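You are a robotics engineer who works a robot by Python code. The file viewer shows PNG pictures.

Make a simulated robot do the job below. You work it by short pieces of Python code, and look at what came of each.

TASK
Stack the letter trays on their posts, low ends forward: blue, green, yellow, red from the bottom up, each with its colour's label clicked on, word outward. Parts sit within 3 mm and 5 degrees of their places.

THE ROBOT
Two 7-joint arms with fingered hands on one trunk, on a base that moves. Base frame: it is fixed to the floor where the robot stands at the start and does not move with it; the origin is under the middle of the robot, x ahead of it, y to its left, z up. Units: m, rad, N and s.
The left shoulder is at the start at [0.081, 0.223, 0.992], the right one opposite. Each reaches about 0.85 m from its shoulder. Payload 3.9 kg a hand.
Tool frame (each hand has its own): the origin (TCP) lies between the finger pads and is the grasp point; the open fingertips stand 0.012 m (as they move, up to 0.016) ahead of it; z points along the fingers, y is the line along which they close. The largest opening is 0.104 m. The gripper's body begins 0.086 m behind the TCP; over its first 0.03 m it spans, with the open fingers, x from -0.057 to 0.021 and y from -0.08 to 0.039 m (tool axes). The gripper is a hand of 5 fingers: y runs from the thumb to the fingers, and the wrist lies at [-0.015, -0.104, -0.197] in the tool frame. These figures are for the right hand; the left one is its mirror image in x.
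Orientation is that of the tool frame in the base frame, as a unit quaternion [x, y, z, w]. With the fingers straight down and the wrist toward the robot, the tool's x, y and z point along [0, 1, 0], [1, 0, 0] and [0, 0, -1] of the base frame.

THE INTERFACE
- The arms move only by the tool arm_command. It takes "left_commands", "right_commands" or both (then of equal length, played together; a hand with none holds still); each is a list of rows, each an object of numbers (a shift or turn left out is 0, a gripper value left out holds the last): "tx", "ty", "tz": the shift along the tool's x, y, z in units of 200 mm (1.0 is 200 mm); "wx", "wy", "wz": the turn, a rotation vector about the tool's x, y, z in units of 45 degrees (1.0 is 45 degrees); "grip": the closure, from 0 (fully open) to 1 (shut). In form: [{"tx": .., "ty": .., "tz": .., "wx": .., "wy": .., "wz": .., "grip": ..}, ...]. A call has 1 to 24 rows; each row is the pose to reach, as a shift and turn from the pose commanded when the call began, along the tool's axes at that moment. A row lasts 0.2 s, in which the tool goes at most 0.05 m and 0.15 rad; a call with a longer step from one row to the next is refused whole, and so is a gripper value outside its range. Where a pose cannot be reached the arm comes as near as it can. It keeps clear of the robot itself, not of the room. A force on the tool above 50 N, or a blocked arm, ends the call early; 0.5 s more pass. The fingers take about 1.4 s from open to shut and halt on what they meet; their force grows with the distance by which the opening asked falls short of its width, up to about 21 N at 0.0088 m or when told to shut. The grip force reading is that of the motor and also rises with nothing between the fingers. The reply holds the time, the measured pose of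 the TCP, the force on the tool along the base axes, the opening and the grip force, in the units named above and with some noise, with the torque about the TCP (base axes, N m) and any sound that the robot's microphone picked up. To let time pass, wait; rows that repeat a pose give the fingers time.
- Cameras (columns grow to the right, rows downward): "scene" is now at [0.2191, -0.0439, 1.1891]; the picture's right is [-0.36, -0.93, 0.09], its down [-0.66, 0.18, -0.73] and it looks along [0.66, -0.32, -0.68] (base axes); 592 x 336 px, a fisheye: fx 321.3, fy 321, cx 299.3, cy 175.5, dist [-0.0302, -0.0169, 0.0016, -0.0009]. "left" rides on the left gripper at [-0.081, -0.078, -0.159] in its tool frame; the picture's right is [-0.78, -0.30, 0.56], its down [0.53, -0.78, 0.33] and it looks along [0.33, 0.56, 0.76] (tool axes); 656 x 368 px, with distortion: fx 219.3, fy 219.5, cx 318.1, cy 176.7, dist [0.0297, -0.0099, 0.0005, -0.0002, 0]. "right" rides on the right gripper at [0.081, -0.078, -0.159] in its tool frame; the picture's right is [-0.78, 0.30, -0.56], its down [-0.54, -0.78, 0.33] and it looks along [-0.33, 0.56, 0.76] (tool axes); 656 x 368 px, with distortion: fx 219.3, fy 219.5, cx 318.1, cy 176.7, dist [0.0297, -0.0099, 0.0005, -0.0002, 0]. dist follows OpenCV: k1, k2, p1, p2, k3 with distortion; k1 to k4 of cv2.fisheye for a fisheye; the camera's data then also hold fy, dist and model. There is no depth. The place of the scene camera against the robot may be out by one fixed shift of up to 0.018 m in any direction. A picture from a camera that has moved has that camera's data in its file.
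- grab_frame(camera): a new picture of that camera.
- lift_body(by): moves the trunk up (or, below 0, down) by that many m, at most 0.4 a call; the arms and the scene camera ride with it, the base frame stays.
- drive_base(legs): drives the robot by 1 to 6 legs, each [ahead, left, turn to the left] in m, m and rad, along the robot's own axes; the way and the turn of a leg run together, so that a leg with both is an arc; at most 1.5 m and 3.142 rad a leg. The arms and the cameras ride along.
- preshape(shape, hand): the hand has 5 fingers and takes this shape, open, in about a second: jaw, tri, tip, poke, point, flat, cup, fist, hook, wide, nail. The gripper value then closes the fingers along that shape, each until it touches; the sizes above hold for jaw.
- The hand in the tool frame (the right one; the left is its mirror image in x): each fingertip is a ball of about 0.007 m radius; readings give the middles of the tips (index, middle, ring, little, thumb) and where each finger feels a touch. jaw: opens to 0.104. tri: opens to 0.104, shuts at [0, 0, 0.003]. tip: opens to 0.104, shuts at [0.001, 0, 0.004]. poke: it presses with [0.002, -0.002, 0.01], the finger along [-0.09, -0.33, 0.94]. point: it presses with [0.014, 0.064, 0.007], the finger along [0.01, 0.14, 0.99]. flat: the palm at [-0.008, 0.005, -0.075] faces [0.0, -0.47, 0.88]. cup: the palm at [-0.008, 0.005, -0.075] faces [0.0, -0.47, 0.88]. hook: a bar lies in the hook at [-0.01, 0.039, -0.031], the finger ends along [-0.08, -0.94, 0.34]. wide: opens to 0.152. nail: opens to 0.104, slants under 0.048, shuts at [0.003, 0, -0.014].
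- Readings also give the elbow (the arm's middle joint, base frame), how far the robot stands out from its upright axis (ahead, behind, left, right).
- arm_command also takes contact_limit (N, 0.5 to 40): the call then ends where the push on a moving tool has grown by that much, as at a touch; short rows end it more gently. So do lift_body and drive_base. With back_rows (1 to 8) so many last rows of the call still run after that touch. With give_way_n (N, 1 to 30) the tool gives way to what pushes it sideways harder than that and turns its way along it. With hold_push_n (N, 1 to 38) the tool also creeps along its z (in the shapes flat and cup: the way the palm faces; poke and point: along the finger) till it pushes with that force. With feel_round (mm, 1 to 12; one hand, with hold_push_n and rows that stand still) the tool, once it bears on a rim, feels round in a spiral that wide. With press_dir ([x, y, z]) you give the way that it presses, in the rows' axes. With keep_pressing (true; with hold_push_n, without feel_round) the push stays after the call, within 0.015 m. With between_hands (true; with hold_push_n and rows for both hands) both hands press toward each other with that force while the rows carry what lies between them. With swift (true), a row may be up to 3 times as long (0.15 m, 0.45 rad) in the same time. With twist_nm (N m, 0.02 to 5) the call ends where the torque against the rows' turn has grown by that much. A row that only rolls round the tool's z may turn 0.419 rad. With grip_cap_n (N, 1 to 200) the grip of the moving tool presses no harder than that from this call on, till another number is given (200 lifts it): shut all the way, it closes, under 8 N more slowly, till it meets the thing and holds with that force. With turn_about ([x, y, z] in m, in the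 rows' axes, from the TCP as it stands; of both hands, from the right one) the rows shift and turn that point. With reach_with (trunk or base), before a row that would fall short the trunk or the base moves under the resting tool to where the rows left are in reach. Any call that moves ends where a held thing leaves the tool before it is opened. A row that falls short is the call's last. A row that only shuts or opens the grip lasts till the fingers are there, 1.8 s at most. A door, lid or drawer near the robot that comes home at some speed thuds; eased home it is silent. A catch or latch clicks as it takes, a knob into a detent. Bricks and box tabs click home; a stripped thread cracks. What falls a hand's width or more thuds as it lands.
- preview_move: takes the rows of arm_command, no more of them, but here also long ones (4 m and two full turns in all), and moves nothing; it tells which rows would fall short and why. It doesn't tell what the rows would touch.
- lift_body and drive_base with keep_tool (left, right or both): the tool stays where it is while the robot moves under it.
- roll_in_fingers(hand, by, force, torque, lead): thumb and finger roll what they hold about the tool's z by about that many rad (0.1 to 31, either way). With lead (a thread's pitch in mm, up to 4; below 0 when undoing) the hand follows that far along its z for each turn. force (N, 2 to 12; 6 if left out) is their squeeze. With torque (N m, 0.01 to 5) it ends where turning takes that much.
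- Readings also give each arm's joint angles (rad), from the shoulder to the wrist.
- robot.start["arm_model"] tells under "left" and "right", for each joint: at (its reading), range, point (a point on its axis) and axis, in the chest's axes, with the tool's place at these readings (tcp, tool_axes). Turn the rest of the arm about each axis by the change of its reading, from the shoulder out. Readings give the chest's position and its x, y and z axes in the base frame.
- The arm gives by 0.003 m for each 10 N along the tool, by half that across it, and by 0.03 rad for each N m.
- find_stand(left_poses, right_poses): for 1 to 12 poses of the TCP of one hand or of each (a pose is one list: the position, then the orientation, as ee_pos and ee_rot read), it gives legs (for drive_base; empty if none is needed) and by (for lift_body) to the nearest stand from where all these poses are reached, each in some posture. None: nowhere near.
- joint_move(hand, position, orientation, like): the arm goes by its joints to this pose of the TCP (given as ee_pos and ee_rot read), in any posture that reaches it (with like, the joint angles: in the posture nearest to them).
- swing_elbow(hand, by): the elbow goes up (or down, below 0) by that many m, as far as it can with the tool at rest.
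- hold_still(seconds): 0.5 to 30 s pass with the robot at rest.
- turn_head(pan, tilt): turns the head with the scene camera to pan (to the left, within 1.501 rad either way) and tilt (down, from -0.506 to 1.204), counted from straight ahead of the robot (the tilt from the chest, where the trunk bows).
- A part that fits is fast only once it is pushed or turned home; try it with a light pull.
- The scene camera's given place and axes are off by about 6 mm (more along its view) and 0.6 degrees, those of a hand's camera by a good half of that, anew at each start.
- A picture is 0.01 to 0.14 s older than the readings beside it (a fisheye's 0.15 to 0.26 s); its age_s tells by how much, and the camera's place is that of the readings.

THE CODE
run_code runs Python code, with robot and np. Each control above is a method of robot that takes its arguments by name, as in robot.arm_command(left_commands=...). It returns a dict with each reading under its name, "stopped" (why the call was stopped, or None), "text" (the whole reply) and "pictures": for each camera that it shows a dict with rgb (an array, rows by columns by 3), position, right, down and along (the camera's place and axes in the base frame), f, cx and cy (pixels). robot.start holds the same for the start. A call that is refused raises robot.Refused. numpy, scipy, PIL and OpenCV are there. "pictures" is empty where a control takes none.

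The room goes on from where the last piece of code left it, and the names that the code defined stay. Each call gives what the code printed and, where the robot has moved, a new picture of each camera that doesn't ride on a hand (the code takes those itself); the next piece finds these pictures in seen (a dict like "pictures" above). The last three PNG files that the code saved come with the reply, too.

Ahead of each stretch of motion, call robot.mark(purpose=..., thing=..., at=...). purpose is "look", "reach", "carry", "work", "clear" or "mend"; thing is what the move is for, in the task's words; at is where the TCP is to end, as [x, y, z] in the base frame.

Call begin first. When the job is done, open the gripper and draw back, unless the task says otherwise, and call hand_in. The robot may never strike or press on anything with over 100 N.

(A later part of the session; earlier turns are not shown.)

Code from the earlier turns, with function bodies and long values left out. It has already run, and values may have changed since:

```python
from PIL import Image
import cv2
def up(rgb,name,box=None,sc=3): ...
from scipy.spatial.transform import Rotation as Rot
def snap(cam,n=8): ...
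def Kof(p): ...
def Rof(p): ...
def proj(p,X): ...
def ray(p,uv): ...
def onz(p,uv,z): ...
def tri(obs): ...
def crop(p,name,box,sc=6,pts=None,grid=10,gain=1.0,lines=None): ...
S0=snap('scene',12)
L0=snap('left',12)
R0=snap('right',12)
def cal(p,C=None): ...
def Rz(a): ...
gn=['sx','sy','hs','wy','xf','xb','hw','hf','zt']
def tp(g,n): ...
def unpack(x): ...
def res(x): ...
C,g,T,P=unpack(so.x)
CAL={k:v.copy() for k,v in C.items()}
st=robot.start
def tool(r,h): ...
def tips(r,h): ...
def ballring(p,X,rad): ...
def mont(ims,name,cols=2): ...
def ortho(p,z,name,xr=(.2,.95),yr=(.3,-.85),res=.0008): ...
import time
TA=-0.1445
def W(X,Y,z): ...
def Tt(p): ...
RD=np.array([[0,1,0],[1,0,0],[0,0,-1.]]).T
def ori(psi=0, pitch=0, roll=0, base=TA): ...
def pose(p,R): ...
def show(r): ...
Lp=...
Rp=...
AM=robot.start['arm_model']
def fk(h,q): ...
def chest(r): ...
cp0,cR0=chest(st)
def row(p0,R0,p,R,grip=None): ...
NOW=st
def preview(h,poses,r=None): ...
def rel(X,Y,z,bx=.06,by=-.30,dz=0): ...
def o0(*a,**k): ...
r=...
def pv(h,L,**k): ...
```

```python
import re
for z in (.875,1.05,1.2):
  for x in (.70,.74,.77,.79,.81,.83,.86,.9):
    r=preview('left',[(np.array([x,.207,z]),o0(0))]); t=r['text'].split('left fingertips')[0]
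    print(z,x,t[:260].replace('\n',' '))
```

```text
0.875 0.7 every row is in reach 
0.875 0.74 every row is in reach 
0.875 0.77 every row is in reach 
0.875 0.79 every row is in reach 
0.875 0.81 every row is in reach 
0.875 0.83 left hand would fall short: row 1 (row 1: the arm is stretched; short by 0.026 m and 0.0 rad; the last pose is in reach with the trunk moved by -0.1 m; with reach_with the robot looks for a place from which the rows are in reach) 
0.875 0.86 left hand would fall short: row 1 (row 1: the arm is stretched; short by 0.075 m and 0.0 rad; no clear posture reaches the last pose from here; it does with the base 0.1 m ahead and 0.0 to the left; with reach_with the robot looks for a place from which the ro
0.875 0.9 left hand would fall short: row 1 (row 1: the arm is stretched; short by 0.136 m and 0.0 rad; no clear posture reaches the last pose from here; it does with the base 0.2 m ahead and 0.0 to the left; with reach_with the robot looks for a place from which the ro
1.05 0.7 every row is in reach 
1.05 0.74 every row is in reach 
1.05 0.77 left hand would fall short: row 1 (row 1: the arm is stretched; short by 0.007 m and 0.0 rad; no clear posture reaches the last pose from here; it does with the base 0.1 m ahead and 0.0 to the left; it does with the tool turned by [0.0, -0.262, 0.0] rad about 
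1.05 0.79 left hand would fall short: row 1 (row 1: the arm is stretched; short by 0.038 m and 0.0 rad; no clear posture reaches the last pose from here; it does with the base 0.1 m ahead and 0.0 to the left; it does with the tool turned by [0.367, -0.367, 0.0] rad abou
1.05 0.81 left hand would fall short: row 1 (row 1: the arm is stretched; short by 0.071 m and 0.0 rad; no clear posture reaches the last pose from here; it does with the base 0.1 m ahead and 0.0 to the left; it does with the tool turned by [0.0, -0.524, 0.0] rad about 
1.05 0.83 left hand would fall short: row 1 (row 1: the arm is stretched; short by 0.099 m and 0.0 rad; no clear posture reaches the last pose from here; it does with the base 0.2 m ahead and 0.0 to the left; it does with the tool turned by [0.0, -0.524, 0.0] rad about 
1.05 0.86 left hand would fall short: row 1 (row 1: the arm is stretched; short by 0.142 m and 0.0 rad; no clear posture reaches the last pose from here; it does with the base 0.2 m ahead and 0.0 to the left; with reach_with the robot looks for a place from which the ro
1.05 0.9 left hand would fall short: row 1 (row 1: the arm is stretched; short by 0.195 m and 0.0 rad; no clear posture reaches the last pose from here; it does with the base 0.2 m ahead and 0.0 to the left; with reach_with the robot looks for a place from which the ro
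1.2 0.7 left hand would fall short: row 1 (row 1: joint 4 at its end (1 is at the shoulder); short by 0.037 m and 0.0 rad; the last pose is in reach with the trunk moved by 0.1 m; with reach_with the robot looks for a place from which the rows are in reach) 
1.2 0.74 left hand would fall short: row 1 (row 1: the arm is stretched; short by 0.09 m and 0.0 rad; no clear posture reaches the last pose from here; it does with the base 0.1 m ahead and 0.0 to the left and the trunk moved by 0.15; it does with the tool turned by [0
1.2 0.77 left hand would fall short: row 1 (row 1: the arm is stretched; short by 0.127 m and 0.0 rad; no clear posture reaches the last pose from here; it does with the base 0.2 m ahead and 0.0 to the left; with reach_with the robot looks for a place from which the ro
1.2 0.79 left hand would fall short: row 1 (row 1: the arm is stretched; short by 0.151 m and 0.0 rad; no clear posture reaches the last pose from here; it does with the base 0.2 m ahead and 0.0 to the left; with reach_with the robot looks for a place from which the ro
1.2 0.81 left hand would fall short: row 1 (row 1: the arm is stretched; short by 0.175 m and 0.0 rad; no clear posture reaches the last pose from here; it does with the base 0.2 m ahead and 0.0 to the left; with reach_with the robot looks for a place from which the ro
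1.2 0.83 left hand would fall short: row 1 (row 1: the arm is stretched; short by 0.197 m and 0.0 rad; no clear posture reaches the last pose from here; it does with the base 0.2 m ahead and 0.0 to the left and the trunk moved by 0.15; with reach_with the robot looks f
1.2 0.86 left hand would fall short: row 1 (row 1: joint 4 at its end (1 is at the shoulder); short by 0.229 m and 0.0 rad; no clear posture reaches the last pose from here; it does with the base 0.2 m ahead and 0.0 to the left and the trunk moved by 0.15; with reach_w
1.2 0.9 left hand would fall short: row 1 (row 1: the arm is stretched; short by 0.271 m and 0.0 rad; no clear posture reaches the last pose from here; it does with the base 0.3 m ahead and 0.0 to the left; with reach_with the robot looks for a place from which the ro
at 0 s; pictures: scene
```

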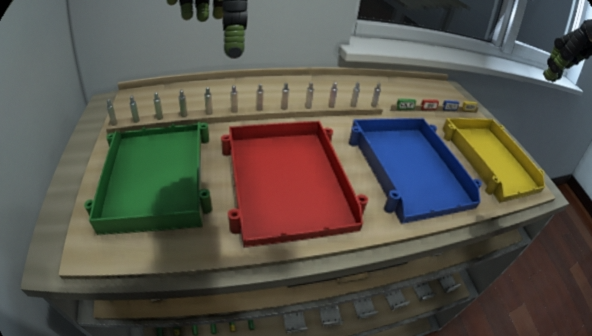

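```python
print('floor corner right',Tt(onz(cal(S0),[(572,176)],0.05)[0]),Tt(onz(cal(S0),[(590,200)],0.05)[0]))
robot.mark(purpose='reach',thing='blue label',at=[float(v) for v in W(.77,-.56,.93)])
r=robot.lift_body(by=0.10);NOW=r;print(r['text'])
S1=snap('scene');L1=snap('left');R1=snap('right')
print(S1['position'],S1['along'])
```

```text
floor corner right [ 1.0354 -2.7919  0.05  ] [ 0.7383 -2.7911  0.05  ]
clock: 1.8
left_ee_pos: [0.495, -0.0928, 1.192]
left_ee_rot: [0.707, 0.707, 0.0, -0.003]
left_wrist_force: [-0.5, 0.3, -0.5]
left_wrist_torque: [-0.01, 0.0, 0.0]
left_width: 0.1035
left_gripper_force: 0.1
left_shape: jaw
left_fingertips: [[-0.0055, 0.0578, 0.0029], [0.0107, 0.0593, 0.0038], [0.0287, 0.0599, 0.0004], [0.0435, 0.0565, -0.0182], [0.0002, -0.059, 0.0025]]
left_joint angles: [1.963, -0.136, -0.944, 1.197, 0.944, -2.011, 1.077]
left_elbow: [0.3449, 0.1601, 1.2067]
right_ee_pos: [0.3067, -0.4432, 1.2073]
right_ee_rot: [0.706, 0.708, 0.0, -0.001]
right_wrist_force: [0.2, 0.5, 1.2]
right_wrist_torque: [-0.02, -0.01, -0.05]
right_width: 0.1035
right_gripper_force: 0.0
right_shape: jaw
right_fingertips: [[0.0054, 0.0581, 0.0032], [-0.0111, 0.0594, 0.004], [-0.0282, 0.0591, -0.0007], [-0.0425, 0.0567, -0.0188], [0.001, -0.0594, 0.0021]]
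right_joint angles: [0.775, 1.953, 0.122, 1.845, 1.981, -1.607, 0.298]
right_elbow: [-0.0201, -0.5259, 1.2146]
trunk travel left (down, up): [-0.225, 0.166]
robot x, y, heading: [0.0014, -0.002, -0.001]
stands out: [0.572, 0.405, 0.282, 0.602]
chest position: [0.0006, -0.0035, 1.1087]
chest axes: [[0.9948, 0.0003, -0.1018], [-0.0001, 1.0, 0.0027], [0.1018, -0.0027, 0.9948]]
head pan, tilt: [-0.377, 0.517]
[ 0.1462 -0.0447  1.3203] [ 0.7541 -0.319  -0.574 ]
at 2 s; pictures: scene
```

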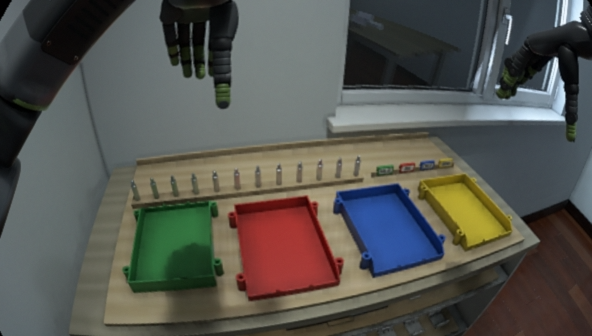

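```python
print('cabinet foot',Tt(onz(cal(R0),[(258,293)],0.0)[0]),Tt(onz(cal(R0),[(150,215)],0.0)[0]),Tt(onz(cal(R0),[(60,145)],0.0)[0]))
def ik(h,p,R,q0,cp,cR,qref=None,it=80):
    lo,hi=np.array(AM[h]['range']).T; q=np.array(q0,float); pc=cR.T@(p-cp); Rc=cR.T@R
    qref=q.copy() if qref is None else np.array(qref)
    for i in range(it):
        pp,RR,pts,ax=fk(h,q); e=np.r_[pc-pp,Rot.from_matrix(Rc@RR.T).as_rotvec()*.2]
        J=np.vstack([np.cross(ax,pp-pts).T,ax.T*.2]); Ji=J.T@np.linalg.inv(J@J.T+1e-4*np.eye(6))
        m=.25;push=np.clip(lo+m-q,0,None)-np.clip(q-hi+m,0,None)
        dq=Ji@e+(np.eye(7)-np.linalg.pinv(J)@J)@(.1*(qref-q)+push)*(i<it-10)
        q=np.clip(q+dq*min(1,.3/(np.abs(dq).max()+1e-9)),lo,hi)
    pp,RR,pts,ax=fk(h,q)
    return q,np.linalg.norm(pc-pp),np.minimum(q-lo,hi-q).min(),cp+cR@pts[3]
cp1,cR1=chest(NOW)
QN=[0.9,0.6,-0.5,1.3,1.0,-1.4,0.3]
def test(h,L,bx,by):
    for p,o in L:
        q,e,m,el=ik(h,rel(*p,bx=bx,by=by),o0(*o),QN,cp1,cR1)
        print(h,p,o,q.round(2),'err %.3f marg %.2f'%(e,m),'elbow',(el+[bx,by,0]).round(2))
bx,by=.09,-.20
test('right',[((.77,-.56,.835),(0,)),((.77,-.62,.835),(0,)),((.456,-.355,.845),(0,)),((.456,-.594,.845),(0,)),((.456,-.116,.845),(0,)),((.456,-.355,1.08),(0,)),((.771,-.355,.875),(15,)),((.771,-.1,.875),(30,)),((.658,-.447,.9),(30,)),((.488,-.447,.9),(30,)),((.658,-.447,1.07),(30,)),((.488,-.447,1.07),(30,)),((.573,-.594,.83),(90,)),((.573,-.355,1.0),(90,)),((.573,-.116,.83),(90,)),((.573,-.355,1.1),(90,))],bx,by)
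test('left',[((.771,.21,.875),(0,)),((.771,-.05,.875),(-20,)),((.658,-.263,.9),(-30,)),((.488,-.263,.9),(-30,)),((.658,-.263,1.07),(-30,)),((.488,-.263,1.07),(-30,)),((.616,.106,.83),(90,)),((.573,-.355,.91),(-90,)),((.573,-.355,1.1),(-90,)),((.573,-.116,.83),(-90,))],bx,by)
```

```text
cabinet foot [ 0.428  -0.7849  0.    ] [ 0.4584 -0.1397  0.    ] [0.4955 0.2981 0.    ]
right (0.77, -0.56, 0.835) (0,) [ 1.1   0.6  -0.59  1.07  0.75 -1.19  0.14] err 0.000 marg 0.82 elbow [ 0.37 -0.6   0.97]
right (0.77, -0.62, 0.835) (0,) [ 1.13  0.65 -0.55  0.93  0.84 -1.14 -0.02] err 0.000 marg 0.87 elbow [ 0.37 -0.61  0.98]
right (0.456, -0.355, 0.845) (0,) [ 0.7   0.72 -0.81  2.5   0.45 -1.87  1.11] err 0.000 marg 0.01 elbow [ 0.28 -0.63  0.9 ]
right (0.456, -0.594, 0.845) (0,) [-0.01  0.66  0.5   2.3   0.8  -1.66  0.12] err 0.000 marg 0.22 elbow [ 0.12 -0.63  0.85]
right (0.456, -0.116, 0.845) (0,) [ 1.14  0.02 -1.38  2.01  0.44 -2.01  1.56] err 0.005 marg 0.00 elbow [ 0.41 -0.41  0.94]
right (0.456, -0.355, 1.08) (0,) [ 1.85  0.8  -1.03  2.33  1.46 -1.93  1.42] err 0.000 marg 0.08 elbow [ 0.36 -0.65  1.16]
right (0.771, -0.355, 0.875) (15,) [ 1.2   0.34 -0.71  1.18  0.7  -1.31  0.23] err 0.000 marg 0.69 elbow [ 0.41 -0.52  0.97]
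right (0.771, -0.1, 0.875) (30,) [ 1.43 -0.23 -0.89  0.56  0.73 -1.08  0.14] err 0.000 marg 0.17 elbow [ 0.44 -0.33  1.04]
right (0.658, -0.447, 0.9) (30,) [ 0.98  0.71 -0.52  1.66  1.04 -1.45  0.  ] err 0.000 marg 0.56 elbow [ 0.34 -0.63  0.96]
right (0.488, -0.447, 0.9) (30,) [ 0.52  1.04 -0.23  2.32  1.14 -1.45  0.3 ] err 0.000 marg 0.19 elbow [ 0.22 -0.7   0.96]
right (0.658, -0.447, 1.07) (30,) [ 1.39  0.64 -0.52  1.53  1.14 -1.76  0.04] err 0.000 marg 0.24 elbow [ 0.39 -0.61  1.05]
right (0.488, -0.447, 1.07) (30,) [ 1.26  1.01 -0.41  2.16  1.51 -1.79  0.44] err 0.000 marg 0.22 elbow [ 0.3  -0.7   1.05]
right (0.573, -0.594, 0.83) (90,) [ 0.87  0.87 -0.38  1.22  1.58 -1.8  -1.45] err 0.000 marg 0.21 elbow [ 0.29 -0.67  0.96]
right (0.573, -0.355, 1.0) (90,) [ 1.26  0.57 -0.58  1.59  1.63 -1.81 -0.65] err 0.000 marg 0.20 elbow [ 0.39 -0.59  1.01]
right (0.573, -0.116, 0.83) (90,) [ 1.05  0.08 -0.86  1.4   1.16 -1.44 -0.61] err 0.000 marg 0.49 elbow [ 0.4  -0.44  0.92]
right (0.573, -0.355, 1.1) (90,) [ 1.54  0.55 -0.67  1.45  1.78 -1.87 -0.58] err 0.000 marg 0.13 elbow [ 0.41 -0.59  1.08]
left (0.771, 0.21, 0.875) (0,) [ 1.19  0.65 -0.56  0.98  0.83 -1.22  0.01] err 0.000 marg 0.78 elbow [0.37 0.21 1.  ]
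left (0.771, -0.05, 0.875) (-20,) [ 1.2   0.34 -0.71  1.15  0.76 -1.29  0.12] err 0.000 marg 0.71 elbow [0.42 0.12 0.98]
left (0.658, -0.263, 0.9) (-30,) [ 1.18  0.06 -0.88  1.46  0.62 -1.5   0.45] err 0.000 marg 0.47 elbow [0.42 0.03 0.96]
left (0.488, -0.263, 0.9) (-30,) [ 1.08  0.16 -1.04  2.09  0.59 -1.81  0.87] err 0.000 marg 0.19 elbow [0.41 0.06 0.93]
left (0.658, -0.263, 1.07) (-30,) [ 1.54 -0.01 -0.78  1.32  0.81 -1.71  0.44] err 0.000 marg 0.29 elbow [0.46 0.01 1.08]
left (0.488, -0.263, 1.07) (-30,) [ 1.66  0.16 -1.    1.95  1.13 -1.85  1.05] err 0.000 marg 0.16 elbow [0.46 0.06 1.11]
left (0.616, 0.106, 0.83) (90,) [ 1.34  0.68 -1.32  1.55  0.84 -2.01  2.28] err 0.012 marg 0.00 elbow [0.38 0.21 1.02]
left (0.573, -0.355, 0.91) (-90,) [ 1.23 -0.11 -0.84  1.26  1.15 -1.5  -0.5 ] err 0.000 marg 0.29 elbow [ 0.43 -0.03  0.98]
left (0.573, -0.355, 1.1) (-90,) [ 1.64 -0.2  -0.71  1.04  1.33 -1.69 -0.42] err 0.000 marg 0.20 elbow [ 0.45 -0.06  1.11]
left (0.573, -0.116, 0.83) (-90,) [ 0.92  0.45 -0.66  1.61  1.34 -1.56 -0.78] err 0.000 marg 0.44 elbow [0.36 0.15 0.91]
at 2 s; pictures: none, as the robot has not moved
```

```python
bx,by=.08,-.29
test('right',[((.77,-.56,.835),(0,)),((.456,-.355,.835),(0,)),((.456,-.355,.89),(0,)),((.456,-.594,.835),(0,)),((.456,-.594,.89),(0,)),((.456,-.116,.835),(0,)),((.456,-.355,.95),(0,)),((.456,-.355,1.08),(0,)),((.771,-.355,.875),(15,)),((.771,-.253,.875),(25,)),((.771,-.2,.875),(30,)),((.488,-.447,.9),(30,)),((.488,-.447,.9),(0,)),((.488,-.447,.9),(60,))],bx,by)
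test('left',[((.771,.21,.875),(15,)),((.771,.21,.875),(0,)),((.616,.106,.83),(90,)),((.616,.106,.93),(90,)),((.488,-.447,1.07),(-45,)),((.658,-.447,1.07),(-45,))],bx,by)
pv('left',[((.6,-.1,1.05),(20,)),((.771,.21,.95),(0,)),((.771,.21,.875),(0,)),((.658,-.263,.9),(-30,)),((.771,.16,.875),(0,)),((.488,-.263,.9),(-30,)),((.6,0,1.0),(45,)),((.616,.106,.93),(90,)),((.616,.106,.83),(90,)),((.6,.1,.95),(90,)),((.6,0,1.0),(30,)),((.58,-.2,1.0),(-30,)),((.573,-.355,1.0),(-90,)),((.573,-.355,.91),(-90,))],bx=bx,by=by,dz=0)
```

```text
right (0.77, -0.56, 0.835) (0,) [ 1.12  0.47 -0.66  1.12  0.63 -1.23  0.32] err 0.000 marg 0.77 elbow [ 0.38 -0.65  0.96]
right (0.456, -0.355, 0.835) (0,) [ 0.87  0.45 -1.09  2.34  0.34 -1.98  1.25] err 0.000 marg 0.03 elbow [ 0.34 -0.64  0.89]
right (0.456, -0.355, 0.89) (0,) [ 1.23  0.49 -1.22  2.37  0.68 -1.98  1.51] err 0.000 marg 0.02 elbow [ 0.39 -0.65  0.98]
right (0.456, -0.594, 0.835) (0,) [ 0.07  0.8   0.08  2.42  0.65 -1.6   0.52] err 0.000 marg 0.09 elbow [ 0.13 -0.75  0.88]
right (0.456, -0.594, 0.89) (0,) [ 0.26  0.86  0.09  2.45  0.81 -1.76  0.59] err 0.000 marg 0.06 elbow [ 0.17 -0.76  0.9 ]
right (0.456, -0.116, 0.835) (0,) [ 1.08 -0.24 -1.35  1.67  0.3  -1.96  1.47] err 0.000 marg 0.05 elbow [ 0.38 -0.42  0.93]
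right (0.456, -0.355, 0.95) (0,) [ 1.51  0.5  -1.25  2.36  0.98 -1.96  1.63] err 0.000 marg 0.05 elbow [ 0.41 -0.66  1.06]
right (0.456, -0.355, 1.08) (0,) [ 1.94  0.5  -1.18  2.2   1.41 -1.92  1.6 ] err 0.000 marg 0.09 elbow [ 0.4  -0.66  1.19]
right (0.771, -0.355, 0.875) (15,) [ 1.26  0.14 -0.79  1.03  0.61 -1.28  0.33] err 0.000 marg 0.54 elbow [ 0.42 -0.55  0.99]
right (0.771, -0.253, 0.875) (25,) [ 1.35 -0.08 -0.83  0.76  0.66 -1.17  0.19] err 0.000 marg 0.32 elbow [ 0.43 -0.47  1.02]
right (0.771, -0.2, 0.875) (30,) [ 1.46 -0.24 -0.87  0.48  0.76 -1.05  0.08] err 0.000 marg 0.16 elbow [ 0.43 -0.42  1.05]
right (0.488, -0.447, 0.9) (30,) [ 0.78  0.76 -0.54  2.33  0.93 -1.64  0.5 ] err 0.000 marg 0.18 elbow [ 0.29 -0.73  0.93]
right (0.488, -0.447, 0.9) (0,) [ 0.99  0.74 -0.84  2.39  0.7  -1.88  1.15] err 0.000 marg 0.12 elbow [ 0.32 -0.72  0.96]
right (0.488, -0.447, 0.9) (60,) [ 0.8   0.79 -0.49  2.17  1.3  -1.52 -0.08] err 0.000 marg 0.35 elbow [ 0.28 -0.74  0.93]
left (0.771, 0.21, 0.875) (15,) [ 1.32  0.65 -0.59  0.66  0.75 -1.12  0.06] err 0.000 marg 0.63 elbow [0.38 0.12 1.03]
left (0.771, 0.21, 0.875) (0,) [ 1.39  0.62 -0.55  0.48  0.92 -1.1  -0.37] err 0.000 marg 0.44 elbow [0.39 0.11 1.05]
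left (0.616, 0.106, 0.83) (90,) [ 1.09  0.74 -0.9   1.48  0.51 -2.01  1.91] err 0.009 marg 0.00 elbow [0.34 0.14 0.98]
left (0.616, 0.106, 0.93) (90,) [ 1.56  0.85 -1.32  1.51  0.9  -2.01  2.02] err 0.014 marg 0.00 elbow [0.35 0.16 1.08]
left (0.488, -0.447, 1.07) (-45,) [ 1.55 -0.13 -0.92  1.66  0.98 -1.79  0.7 ] err 0.000 marg 0.21 elbow [ 0.44 -0.13  1.08]
left (0.658, -0.447, 1.07) (-45,) [ 1.66 -0.22 -0.84  0.92  0.95 -1.49  0.17] err 0.000 marg 0.18 elbow [ 0.44 -0.15  1.12]
left {'bx': 0.08, 'by': -0.29, 'dz': 0} every row is in reach
at 2 s; pictures: scene
```

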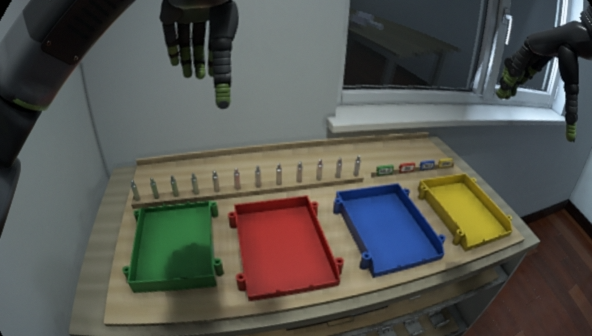

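```python
robot.mark(purpose='reach',thing='blue label',at=[float(v) for v in W(.77,-.56,.93)])
r=robot.drive_base(legs=[[0.057,-0.293,TA]]);print(r['text'])
r=robot.turn_head(pan=-0.10,tilt=0.76);NOW=r;print(r['text'])
S2=snap('scene',12);L2=snap('left',12);R2=snap('right',12)
up(S2['rgb'],'a.png');up(L2['rgb'],'b.png',sc=2);up(R2['rgb'],'c.png',sc=2)
```

```text
clock: 4.6
left_ee_pos: [0.5119, -0.459, 1.1938]
left_ee_rot: [0.756, 0.654, 0.001, -0.003]
left_wrist_force: [0.1, -1.0, 0.6]
left_wrist_torque: [0.04, 0.01, 0.0]
left_width: 0.1035
left_gripper_force: 0.1
left_shape: jaw
left_fingertips: [[-0.0055, 0.0578, 0.0029], [0.0107, 0.0593, 0.0038], [0.0287, 0.0599, 0.0004], [0.0435, 0.0565, -0.0182], [0.0002, -0.059, 0.0025]]
left_joint angles: [1.967, -0.14, -0.944, 1.196, 0.946, -2.011, 1.077]
left_elbow: [0.3993, -0.1864, 1.2089]
right_ee_pos: [0.2731, -0.7774, 1.207]
right_ee_rot: [0.756, 0.655, 0.002, -0.001]
right_wrist_force: [-0.6, -0.4, -0.2]
right_wrist_torque: [-0.04, 0.01, 0.01]
right_width: 0.1035
right_gripper_force: 0.0
right_shape: jaw
right_fingertips: [[0.0054, 0.0581, 0.0032], [-0.0111, 0.0594, 0.004], [-0.0282, 0.0591, -0.0007], [-0.0425, 0.0567, -0.0188], [0.001, -0.0594, 0.0021]]
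right_joint angles: [0.778, 1.951, 0.12, 1.843, 1.979, -1.607, 0.297]
right_elbow: [-0.0622, -0.8112, 1.2144]
trunk travel left (down, up): [-0.225, 0.167]
robot x, y, heading: [0.0382, -0.2938, -0.143]
stands out: [0.571, 0.405, 0.281, 0.603]
chest position: [0.0346, -0.2972, 1.1092]
chest axes: [[0.9846, -0.1425, -0.1012], [0.1436, 0.9896, 0.0034], [0.0997, -0.0179, 0.9949]]
head pan, tilt: [-0.377, 0.517]
clock: 5.8
left_ee_pos: [0.5117, -0.4564, 1.1938]
left_ee_rot: [0.756, 0.654, 0.001, -0.002]
left_wrist_force: [0.5, -0.8, 0.1]
left_wrist_torque: [-0.02, -0.02, 0.0]
left_width: 0.1035
left_gripper_force: 0.0
left_shape: jaw
left_fingertips: [[-0.0055, 0.0578, 0.0029], [0.0107, 0.0593, 0.0038], [0.0287, 0.0599, 0.0004], [0.0435, 0.0565, -0.0182], [0.0002, -0.059, 0.0025]]
left_joint angles: [1.967, -0.14, -0.944, 1.196, 0.946, -2.011, 1.077]
left_elbow: [0.3993, -0.1864, 1.2089]
right_ee_pos: [0.2744, -0.7759, 1.2075]
right_ee_rot: [0.756, 0.655, 0.001, -0.001]
right_wrist_force: [0.6, 0.2, 0.0]
right_wrist_torque: [-0.02, 0.03, 0.02]
right_width: 0.1035
right_gripper_force: 0.0
right_shape: jaw
right_fingertips: [[0.0054, 0.0581, 0.0032], [-0.0111, 0.0594, 0.004], [-0.0282, 0.0591, -0.0007], [-0.0425, 0.0567, -0.0188], [0.001, -0.0594, 0.0021]]
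right_joint angles: [0.777, 1.953, 0.12, 1.845, 1.981, -1.606, 0.298]
right_elbow: [-0.0655, -0.8099, 1.2141]
trunk travel left (down, up): [-0.225, 0.167]
robot x, y, heading: [0.0382, -0.2938, -0.141]
stands out: [0.571, 0.405, 0.282, 0.602]
chest position: [0.0354, -0.2971, 1.1093]
chest axes: [[0.9846, -0.1425, -0.1011], [0.1435, 0.9896, 0.0026], [0.0996, -0.0171, 0.9949]]
head pan, tilt: [-0.101, 0.759]
at 6 s; pictures: scene, a.png, b.png, c.png
```

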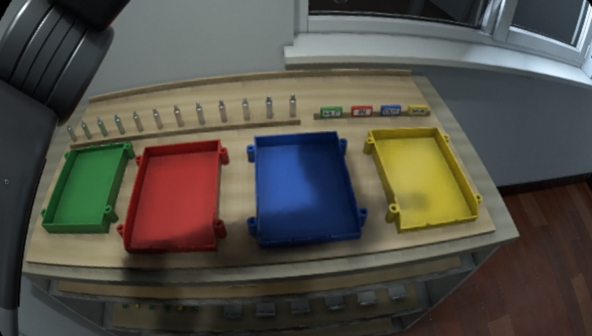

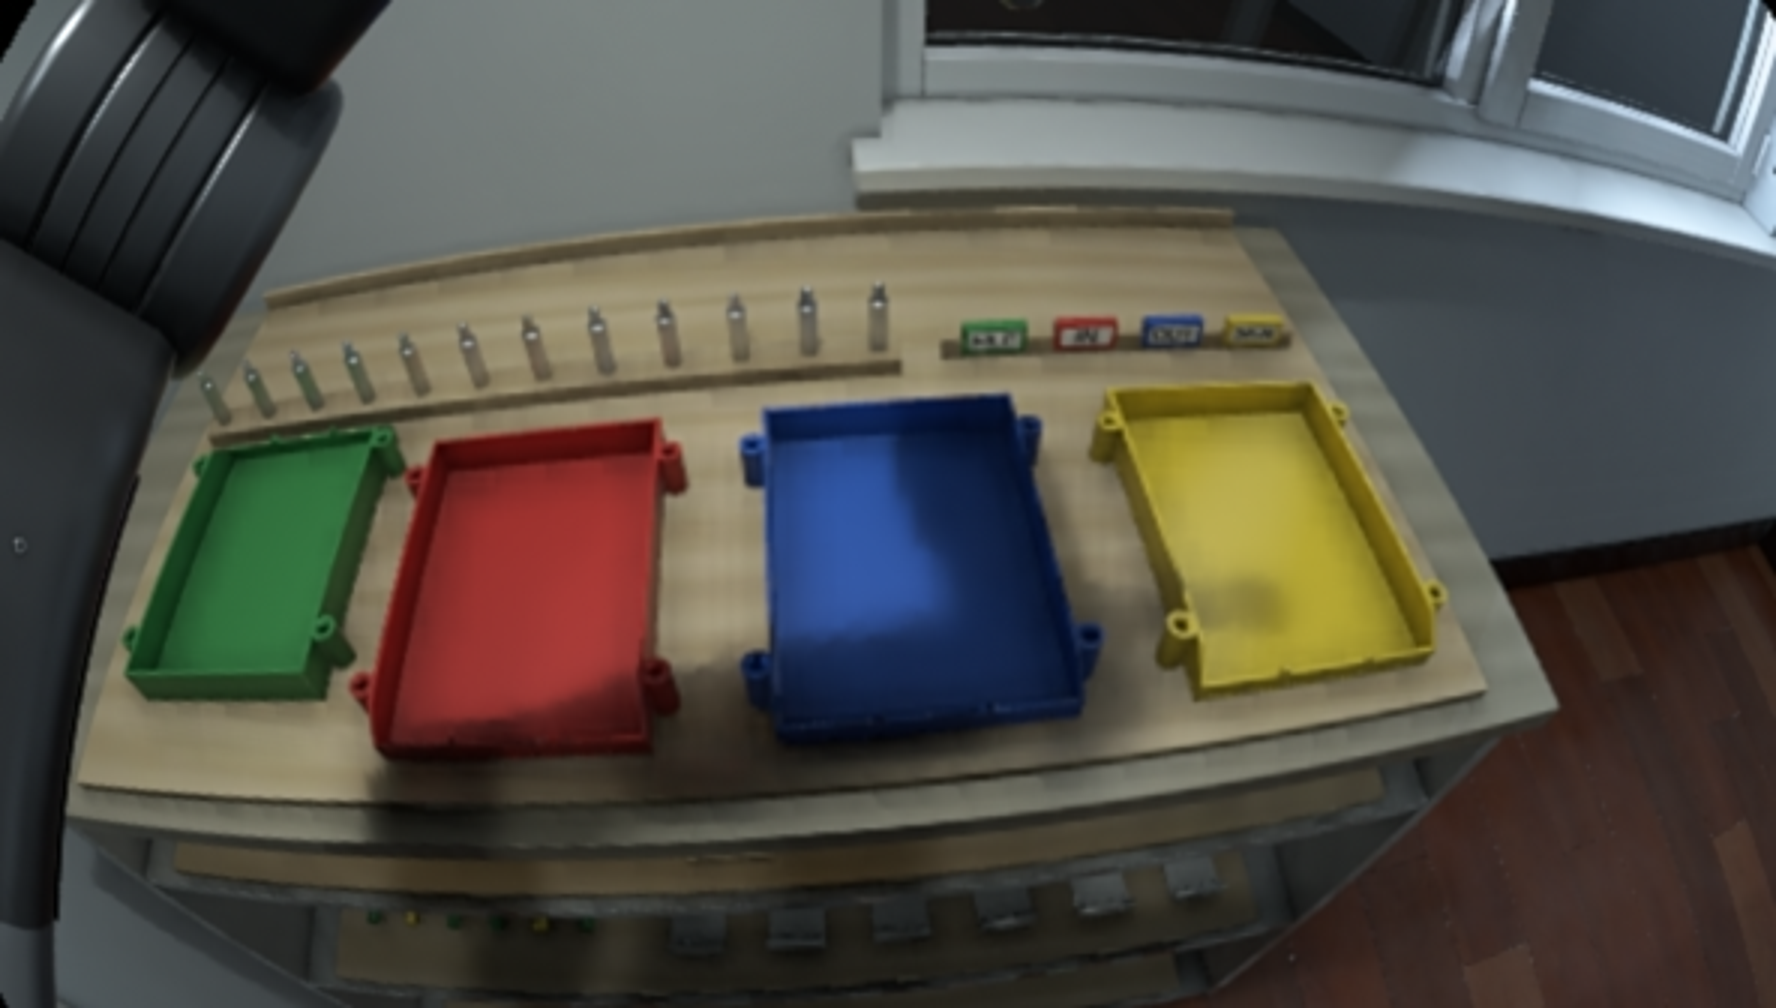

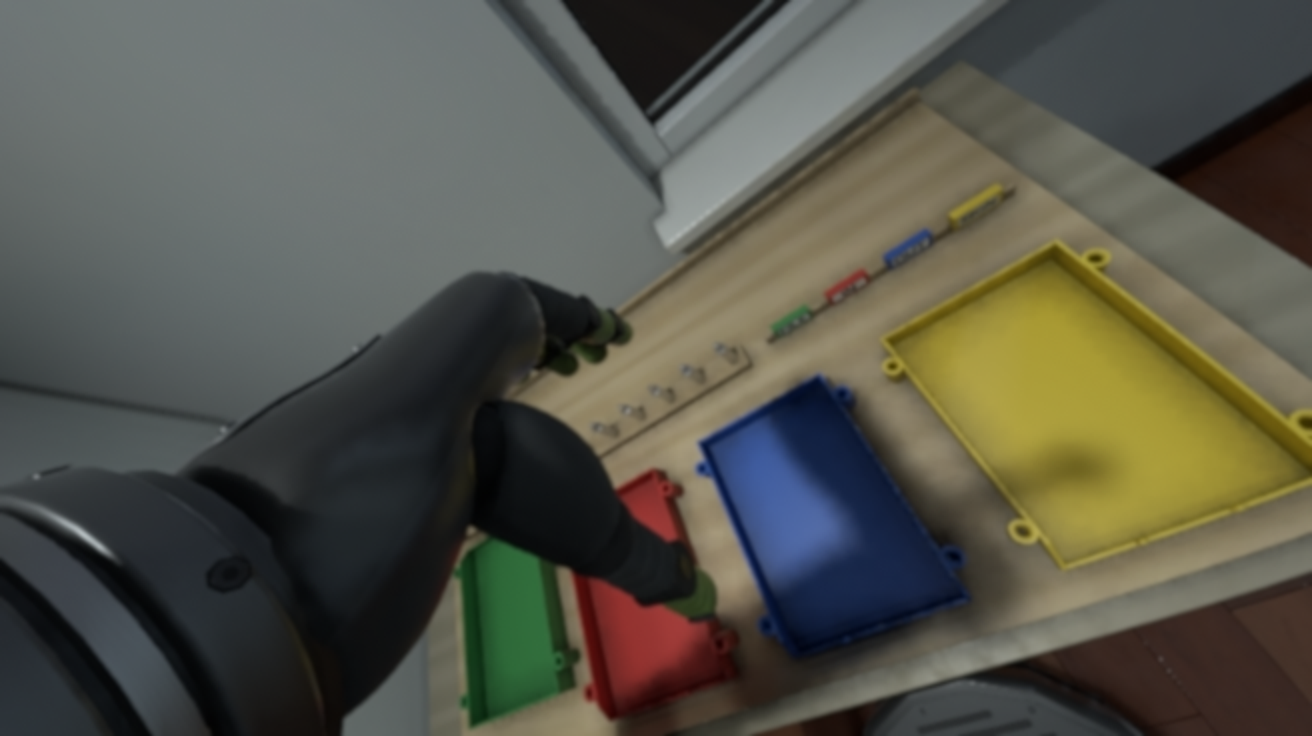

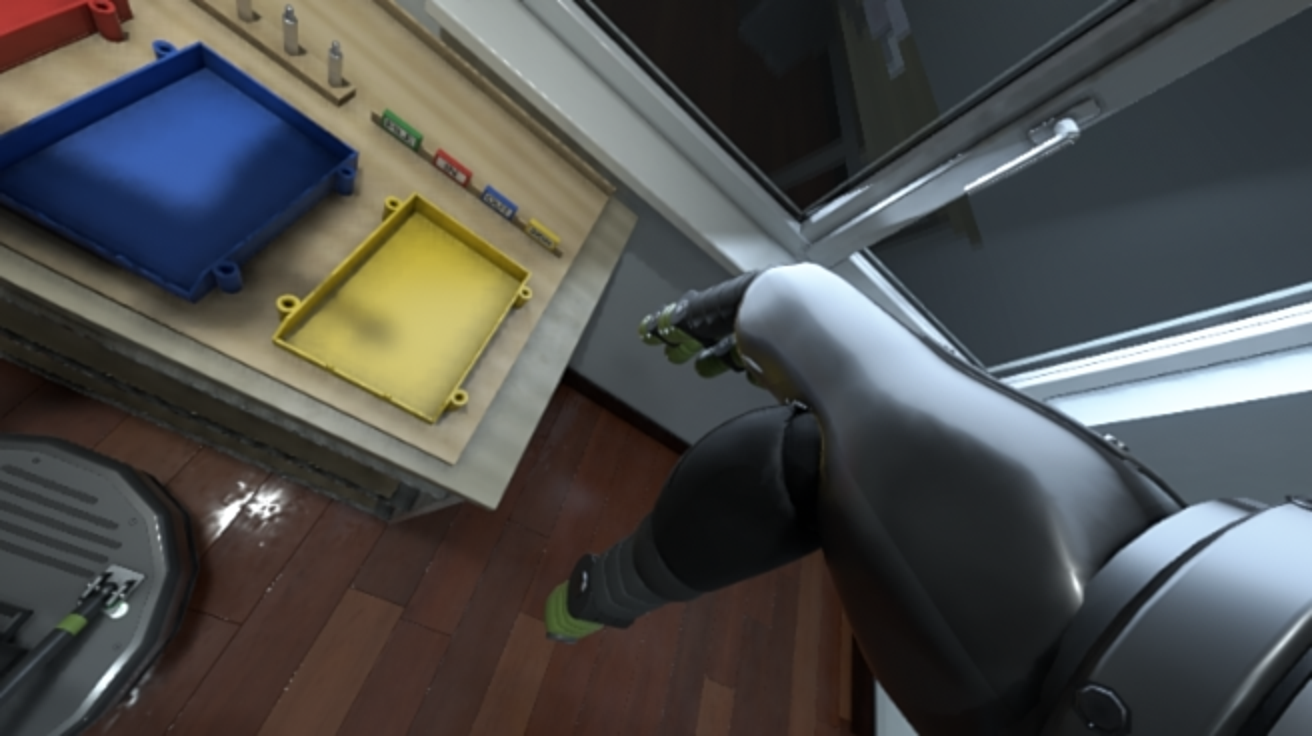

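```python
src=r'''
from scipy.ndimage import gaussian_filter
def box(x0,x1,y0,y1,z0,z1,cls,extra=()):
    N=[(-1,0,0),(1,0,0),(0,-1,0),(0,1,0),(0,0,-1),(0,0,1)];d=[-x0,x1,-y0,y1,-z0,z1]
    for n,dd in extra: N.append(n);d.append(dd)
    return ('poly',np.array(N,float),np.array(d,float),cls)
def cyl(x,y,z0,z1,r,cls,rings=()): return ('cyl',x,y,z0,z1,r,cls,rings)
def ball(x,y,z,r,cls): return ('ball',np.array([x,y,z]),r,cls)
def cast(o,D,objs):
    n=len(D);T=np.full(n,np.inf);ID=np.zeros(n,int);NN=np.zeros((n,3))
    dm=D.mean(0);dm/=np.linalg.norm(dm);ang=np.arccos(np.clip((D@dm).min(),-1,1))
    for oi,ob in enumerate(objs):
        R,p,prims,rad=ob['R'],ob['p'],ob['prims'],ob['rad']
        v=p-o;dv=np.linalg.norm(v)
        if dv>rad and np.arccos(np.clip(v@dm/dv,-1,1))>ang+np.arcsin(rad/dv): continue
        ol=R.T@(o-p);Dl=D@R
        for pr in prims:
            if pr[0]=='poly':
                _,N,d,cls=pr;den=Dl@N.T;den[np.abs(den)<1e-12]=1e-12;t=(d-N@ol)/den
                te=np.where(den<0,t,-np.inf);k=te.argmax(1);t0=te.max(1);t1=np.where(den>0,t,np.inf).min(1)
                m=(t0<t1)&(t0>0)&(t0<T);T[m]=t0[m];ID[m]=(oi+1)*1000+cls*20+k[m];NN[m]=0
            elif pr[0]=='ball':
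                _,c,r,cls=pr;oc=ol-c;b=Dl@oc;ds=b*b-(oc@oc-r*r);t0=-b-np.sqrt(np.maximum(ds,0))
                m=(ds>0)&(t0>0)&(t0<T);T[m]=t0[m];ID[m]=(oi+1)*1000+cls*20+10;NN[m]=((oc+Dl[m]*t0[m,None])/r)@R.T
            else:
                _,x,y,z0,z1,r,cls,rings=pr;ox=ol[0]-x;oy=ol[1]-y
                a=Dl[:,0]**2+Dl[:,1]**2+1e-12;b=ox*Dl[:,0]+oy*Dl[:,1];ds=b*b-a*(ox*ox+oy*oy-r*r);sq=np.sqrt(np.maximum(ds,0))
                ta=(-b-sq)/a;tb=(-b+sq)/a;dz=np.where(np.abs(Dl[:,2])<1e-9,1e-9,Dl[:,2]);u0=(z0-ol[2])/dz;u1=(z1-ol[2])/dz
                tc=np.minimum(u0,u1);td=np.maximum(u0,u1);t0=np.maximum(ta,tc);t1=np.minimum(tb,td)
                m=(ds>0)&(t0<t1)&(t0>0)&(t0<T)
                if not m.any(): continue
                side=(ta>tc)[m];hx=ox+Dl[m,0]*t0[m];hy=oy+Dl[m,1]*t0[m];k=np.where(side,10,5);rr=np.hypot(hx,hy)
                for j,ri in enumerate(rings): k=np.where(~side&(rr<ri),11+j,k)
                T[m]=t0[m];ID[m]=(oi+1)*1000+cls*20+k;NN[m]=(np.stack([hx,hy,0*hx],1)/r*side[:,None])@R.T
    return T,ID,NN
def tray_prims(G):
    sx,sy,hs,wy,xf,xb,hw,hf,t,tf,ro,ri,xs=[G[k] for k in 'sx sy hs wy xf xb hw hf t tf ro ri xs'.split()]
    n=np.array([-(hw-hf),0,xs-xf]);n=n/np.linalg.norm(n);ex=[(n,n@[xs,0,hw])]
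    P=[box(xf+1e-4,xb-1e-4,-wy+1e-4,wy-1e-4,0,tf,1),box(xf,xb,wy-t,wy,0,hw,0,ex),box(xf,xb,-wy,-wy+t,0,hw,0,ex),box(xb-t,xb,-wy,wy,0,hw,0),box(xf,xf+t,-wy,wy,0,hf,0)]
    for a in(1,-1):
        for b in(1,-1): P.append(cyl(a*sx,b*sy,0,hs,ro,0,(ri,)))
        if 'ny' in G: P.append(box(xf,xf+t,a*G['ny']-G['nw']/2,a*G['ny']+G['nw']/2,hf,hf+G['nh'],0))
    return P
SIG={'scene':.75,'left':1.1,'right':.7}
def lin(a): return (np.asarray(a,np.float32)/255)**2.2
def patch(q,uv,objs,h=9,ss=3,sig=None,iters=4,shift=(0,0),ret=False,wfun=None,grad=True):
    """2D shift of the model (pixels) that best explains the patch round uv; free colours per face"""
    H,Wd=q['rgb'].shape[:2];u0,v0=int(round(uv[0])),int(round(uv[1]));sig=sig or SIG[q['cam']]
    a0,a1,b0,b1=max(u0-h,1),min(u0+h+1,Wd-1),max(v0-h,1),min(v0+h+1,H-1)
    if a1-a0<h+3 or b1-b0<h+3: return None
    pad=3;us=(np.arange((a0-pad)*ss,(a1+pad)*ss)+.5)/ss-.5;vs=(np.arange((b0-pad)*ss,(b1+pad)*ss)+.5)/ss-.5
    U,V=np.meshgrid(us,vs);img=q['f32'][b0:b1,a0:a1]/255.;y=(img**GAM).reshape(-1,3)
    uu,vv=np.meshgrid(np.arange(a0,a1)-uv[0],np.arange(b0,b1)-uv[1]);w=np.exp(-((uu**2+vv**2)/(.85*h)**2)**2).ravel()
    if wfun is not None: w=w*wfun(uu+uv[0],vv+uv[1]).ravel()
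    sh=np.array(shift,float)
    def down(B):
        B=gaussian_filter(B,(0,sig*ss,sig*ss),mode='nearest');return B[:,pad*ss+ss//2::ss,pad*ss+ss//2::ss][:,:b1-b0,:a1-a0]
    for it in range(iters):
        D=ray(q,np.stack([U.ravel()-sh[0],V.ravel()-sh[1]],1));T,ID,NN=cast(q['position'],D,objs)
        ID=ID.reshape(U.shape);NN=NN.reshape(U.shape+(3,));B=[];reg=[]
        dm=D.mean(0);e1=np.cross(dm,[0,0,1.]);e1/=np.linalg.norm(e1)+1e-9;e2=np.cross(e1,[0,0,1.])
        for k in np.unique(ID):
            m=(ID==k).astype(np.float32);B.append(m);reg.append(1e-3)
            if k%20==10 and k>0: B+=[m*(NN@e1)];reg+=[.15]
            if grad and m.sum()>ss*ss*25:
                for Z in(U,V): B.append(m*(Z-(Z*m).sum()/m.sum())/h);reg.append(.3)
        B=np.array(B,np.float32);A=down(B).reshape(len(B),-1).T;Aw=A*w[:,None]
        c=np.linalg.solve(Aw.T@Aw+np.diag(np.array(reg)**2),Aw.T@(y*w[:,None]))
        r=(y-A@c)*w[:,None];M=np.einsum('kij,kc->cij',B,c)
        gx=-down(np.gradient(M,axis=2)*ss).reshape(3,-1).T*w[:,None];gy=-down(np.gradient(M,axis=1)*ss).reshape(3,-1).T*w[:,None]
        Pm=np.linalg.solve(Aw.T@Aw+np.diag(np.array(reg)**2),Aw.T)
        gx=gx-Aw@(Pm@gx);gy=gy-Aw@(Pm@gy);J=np.stack([gx.ravel(),gy.ravel()],1);Hs=J.T@J
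        d=np.linalg.solve(Hs+1e-4*np.trace(Hs)*np.eye(2)+1e-12*np.eye(2),J.T@r.ravel());d=np.clip(d,-1,1);sh=sh+d
        if np.abs(d).max()<.03: break
    rms=np.sqrt((r**2).sum()/3/(w**2).sum());ym=(y*w[:,None]**2).sum(0)/(w**2).sum();sd=np.sqrt((((y-ym)*w[:,None])**2).sum()/3/(w**2).sum())
    out=dict(uv=np.array(uv)+sh,sh=sh,rel=rms/sd,info=Hs/(rms**2+1e-6)/40,conv=np.abs(d).max(),r=r)
    if ret: out['img']=img;out['model']=np.clip(A@c,0,1).reshape(img.shape)**(1/GAM)
    return out
GAM=1.0
def visible(q,X,objs,tol=.012):
    d=X-q['position'];L=np.linalg.norm(d)
    if d@q['along']/L<.45: return False
    T,_,_=cast(q['position'],(d/L)[None],objs);return T[0]>L-tol
def showp(os,name,sc=8,cols=6):
    ims=[Image.fromarray((np.hstack([o['img'],o['model']])*255*1.3).clip(0,255).astype(np.uint8)) for o in os]
    mont([i.resize((i.width*sc,i.height*sc),Image.BICUBIC) for i in ims],name,cols)
'''
open('lib1.py','w').write(src);exec(src)
G=dict(zip(gn,g));ZT=G.pop('zt');G.update(t=.003,tf=.003,ro=.009,ri=.0045,xs=-.097,ny=.029,nw=.006,nh=.002)
TR={t:np.array(T[t]) for t in T}
def tray_obj(t,G_=None): return dict(R=Rz(TR[t][2]),p=np.array([TR[t][0],TR[t][1],ZT]),prims=tray_prims(G_ or G),rad=.16)
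objs=[tray_obj(t) for t in 'grby']
AN=['BL','BR','FL','FR','blt','brt','flb','frb']
def anchor(G,n): return np.array(tp([G[k] for k in gn[:-1]]+[0],n))
t0=time.time();os_=[]
q=cal(R0)
for t in 'rb':
    ob=tray_obj(t)
    for n in AN:
        X=ob['p']+ob['R']@anchor(G,n);o=patch(q,proj(q,X)[0],objs,h=12,ret=True,iters=6);os_.append(o);print(t,n,o['sh'],round(o['rel'],2),np.sqrt(np.diag(np.linalg.inv(o['info']))))
print(time.time()-t0);showp(os_,'a.png',cols=4)
```

```text
r BL [-0.0778 -0.0937] 0.21 [0.1938 0.1526]
r BR [ 0.0503 -0.0085] 0.12 [0.1277 0.1345]
r FL [ 0.059  -0.1599] 0.23 [0.2214 0.1484]
r FR [ 0.0928 -0.0199] 0.16 [0.1146 0.1002]
r blt [ 0.0504 -0.5423] 0.16 [0.3339 0.3681]
r brt [0.3526 0.0002] 0.24 [0.2899 0.3126]
r flb [-0.2913 -0.022 ] 0.12 [0.1544 0.1829]
r frb [0.158  0.2952] 0.12 [0.1833 0.1432]
b BL [0.1895 0.0105] 0.13 [0.1267 0.1657]
b BR [0.5837 0.3225] 0.46 [0.8036 0.8081]
b FL [ 0.1242 -0.0124] 0.15 [0.1167 0.1225]
b FR [0.3366 0.1467] 0.13 [0.1222 0.1131]
b blt [ 0.1037 -0.2587] 0.23 [0.2635 0.5328]
b brt [ 1.3355 -0.0763] 0.43 [0.7672 0.709 ]
b flb [-0.3077  0.139 ] 0.1 [0.1273 0.123 ]
b frb [0.2148 0.4747] 0.18 [0.2618 0.1977]
2.0177459716796875
at 6 s; pictures: a.png
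```

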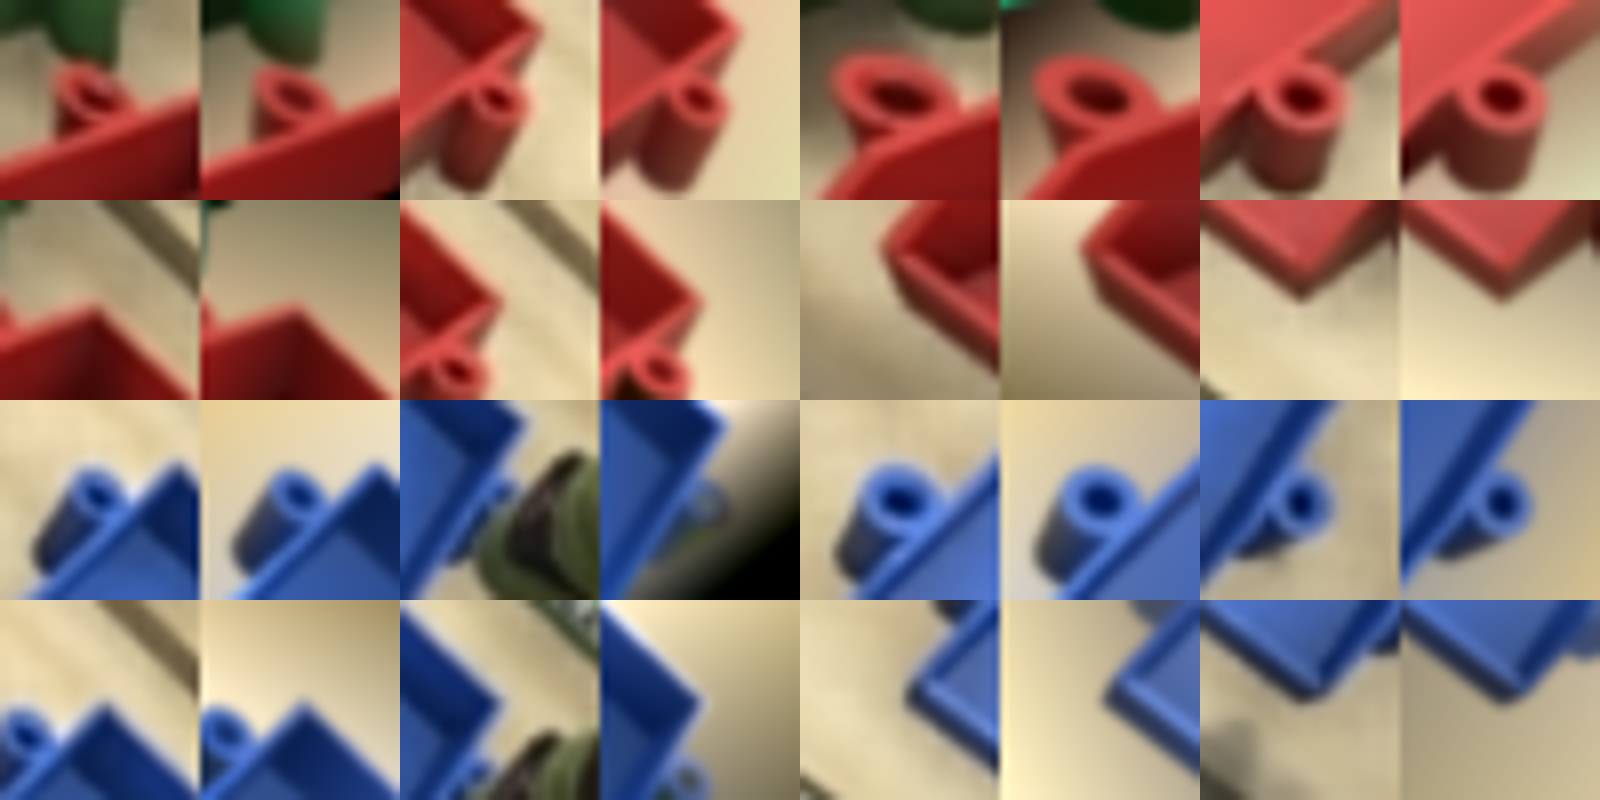

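```python
src=r'''
from matplotlib.path import Path as _P
'''
def inpoly(poly,uv,m=8): return cv2.pointPolygonTest(np.array(poly,np.float32),(float(uv[0]),float(uv[1])),True)>-m
HM={'left':[(0,240),(90,230),(235,135),(265,135),(318,160),(300,185),(265,195),(300,235),(360,285),(358,312),(235,268),(170,368),(0,368)],
    'right':[(656,245),(585,248),(410,130),(375,133),(318,158),(335,185),(375,195),(325,250),(272,300),(275,322),(410,280),(470,368),(656,368)]}
CAL['scene']=np.r_[CAL['scene'][:6]*[0,0,0,1,1,1],Rof(S0)@CAL['scene'][:3]] if len(CAL['scene'])==6 else CAL['scene']
def cal(p,C=None,e=None):
    C=CAL if C is None else C
    q=dict(p); R=Rof(p); c=C[p['cam']]; e=p.get('e',np.zeros(6)) if e is None else e
    q['position']=p['position']+R@(c[:3]+e[:3])
    if len(c)>6: q['position']=q['position']+Rz(p.get('hd',0))@c[6:9]
    R2=R@Rot.from_rotvec(c[3:6]+e[3:]).as_matrix()
    q['right'],q['down'],q['along']=R2.T
    return q
S2['hd']=-.142
def measure(p,trays,objs,an=AN,h=10,multi=False,relmax=.3):
    q=cal(p);out=[]
    for t in trays:
        ob=tray_obj(t)
        for n in an:
            X=ob['p']+ob['R']@anchor(G,n)
            if (X-q['position'])@q['along']/np.linalg.norm(X-q['position'])<.45: continue
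            uv=proj(q,X)[0];H,Wd=q['rgb'].shape[:2]
            if not(5<uv[0]<Wd-5 and 5<uv[1]<H-5): continue
            if p['cam'] in HM and inpoly(HM[p['cam']],uv): continue
            if not visible(q,X,objs,.02): continue
            best=None
            for s0 in ([(0,0),(3,0),(-3,0),(0,3),(0,-3)] if multi else [(0,0)]):
                o=patch(q,uv,objs,h=h,shift=s0,iters=6)
                if o and (best is None or o['rel']<best['rel']): best=o
                if best and best['rel']<.17 and best['conv']<.1: break
            if best and best['rel']<relmax and best['conv']<.15: out.append((t,n,best['uv'],best['info'],best['sh'],best['rel']))
    return out
PICS=[S0,L0,R0,S1,L1,R1,S2,L2,R2]
t0=time.time()
for p in PICS:
    p['m']=measure(p,'grby',objs,multi=True);print(p['cam'],len(p['m']),np.median([m[4] for m in p['m']],0),np.std([m[4] for m in p['m']],0),time.time()-t0)
```

```text
scene 23 [0.1732 0.0828] [0.4213 1.0361] 20.22403359413147
left 17 [-0.0236  0.0258] [0.3201 0.263 ] 24.574920177459717
right 17 [0.1076 0.0264] [0.1913 0.2491] 32.31825065612793
scene 29 [ 0.0869 -0.2614] [0.2264 0.218 ] 45.97227072715759
left 20 [-0.0879 -0.1918] [0.4472 0.798 ] 51.20071291923523
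right 22 [0.6783 0.595 ] [0.2179 0.2324] 58.70843005180359
scene 30 [-0.5998  0.6853] [0.3694 0.5179] 74.58720278739929
left 21 [0.2051 0.233 ] [0.3727 0.5483] 81.93692994117737
right 14 [0.9249 0.0867] [0.7327 0.4633] 89.99995350837708
at 6 s; pictures: none, as the robot has not moved
```

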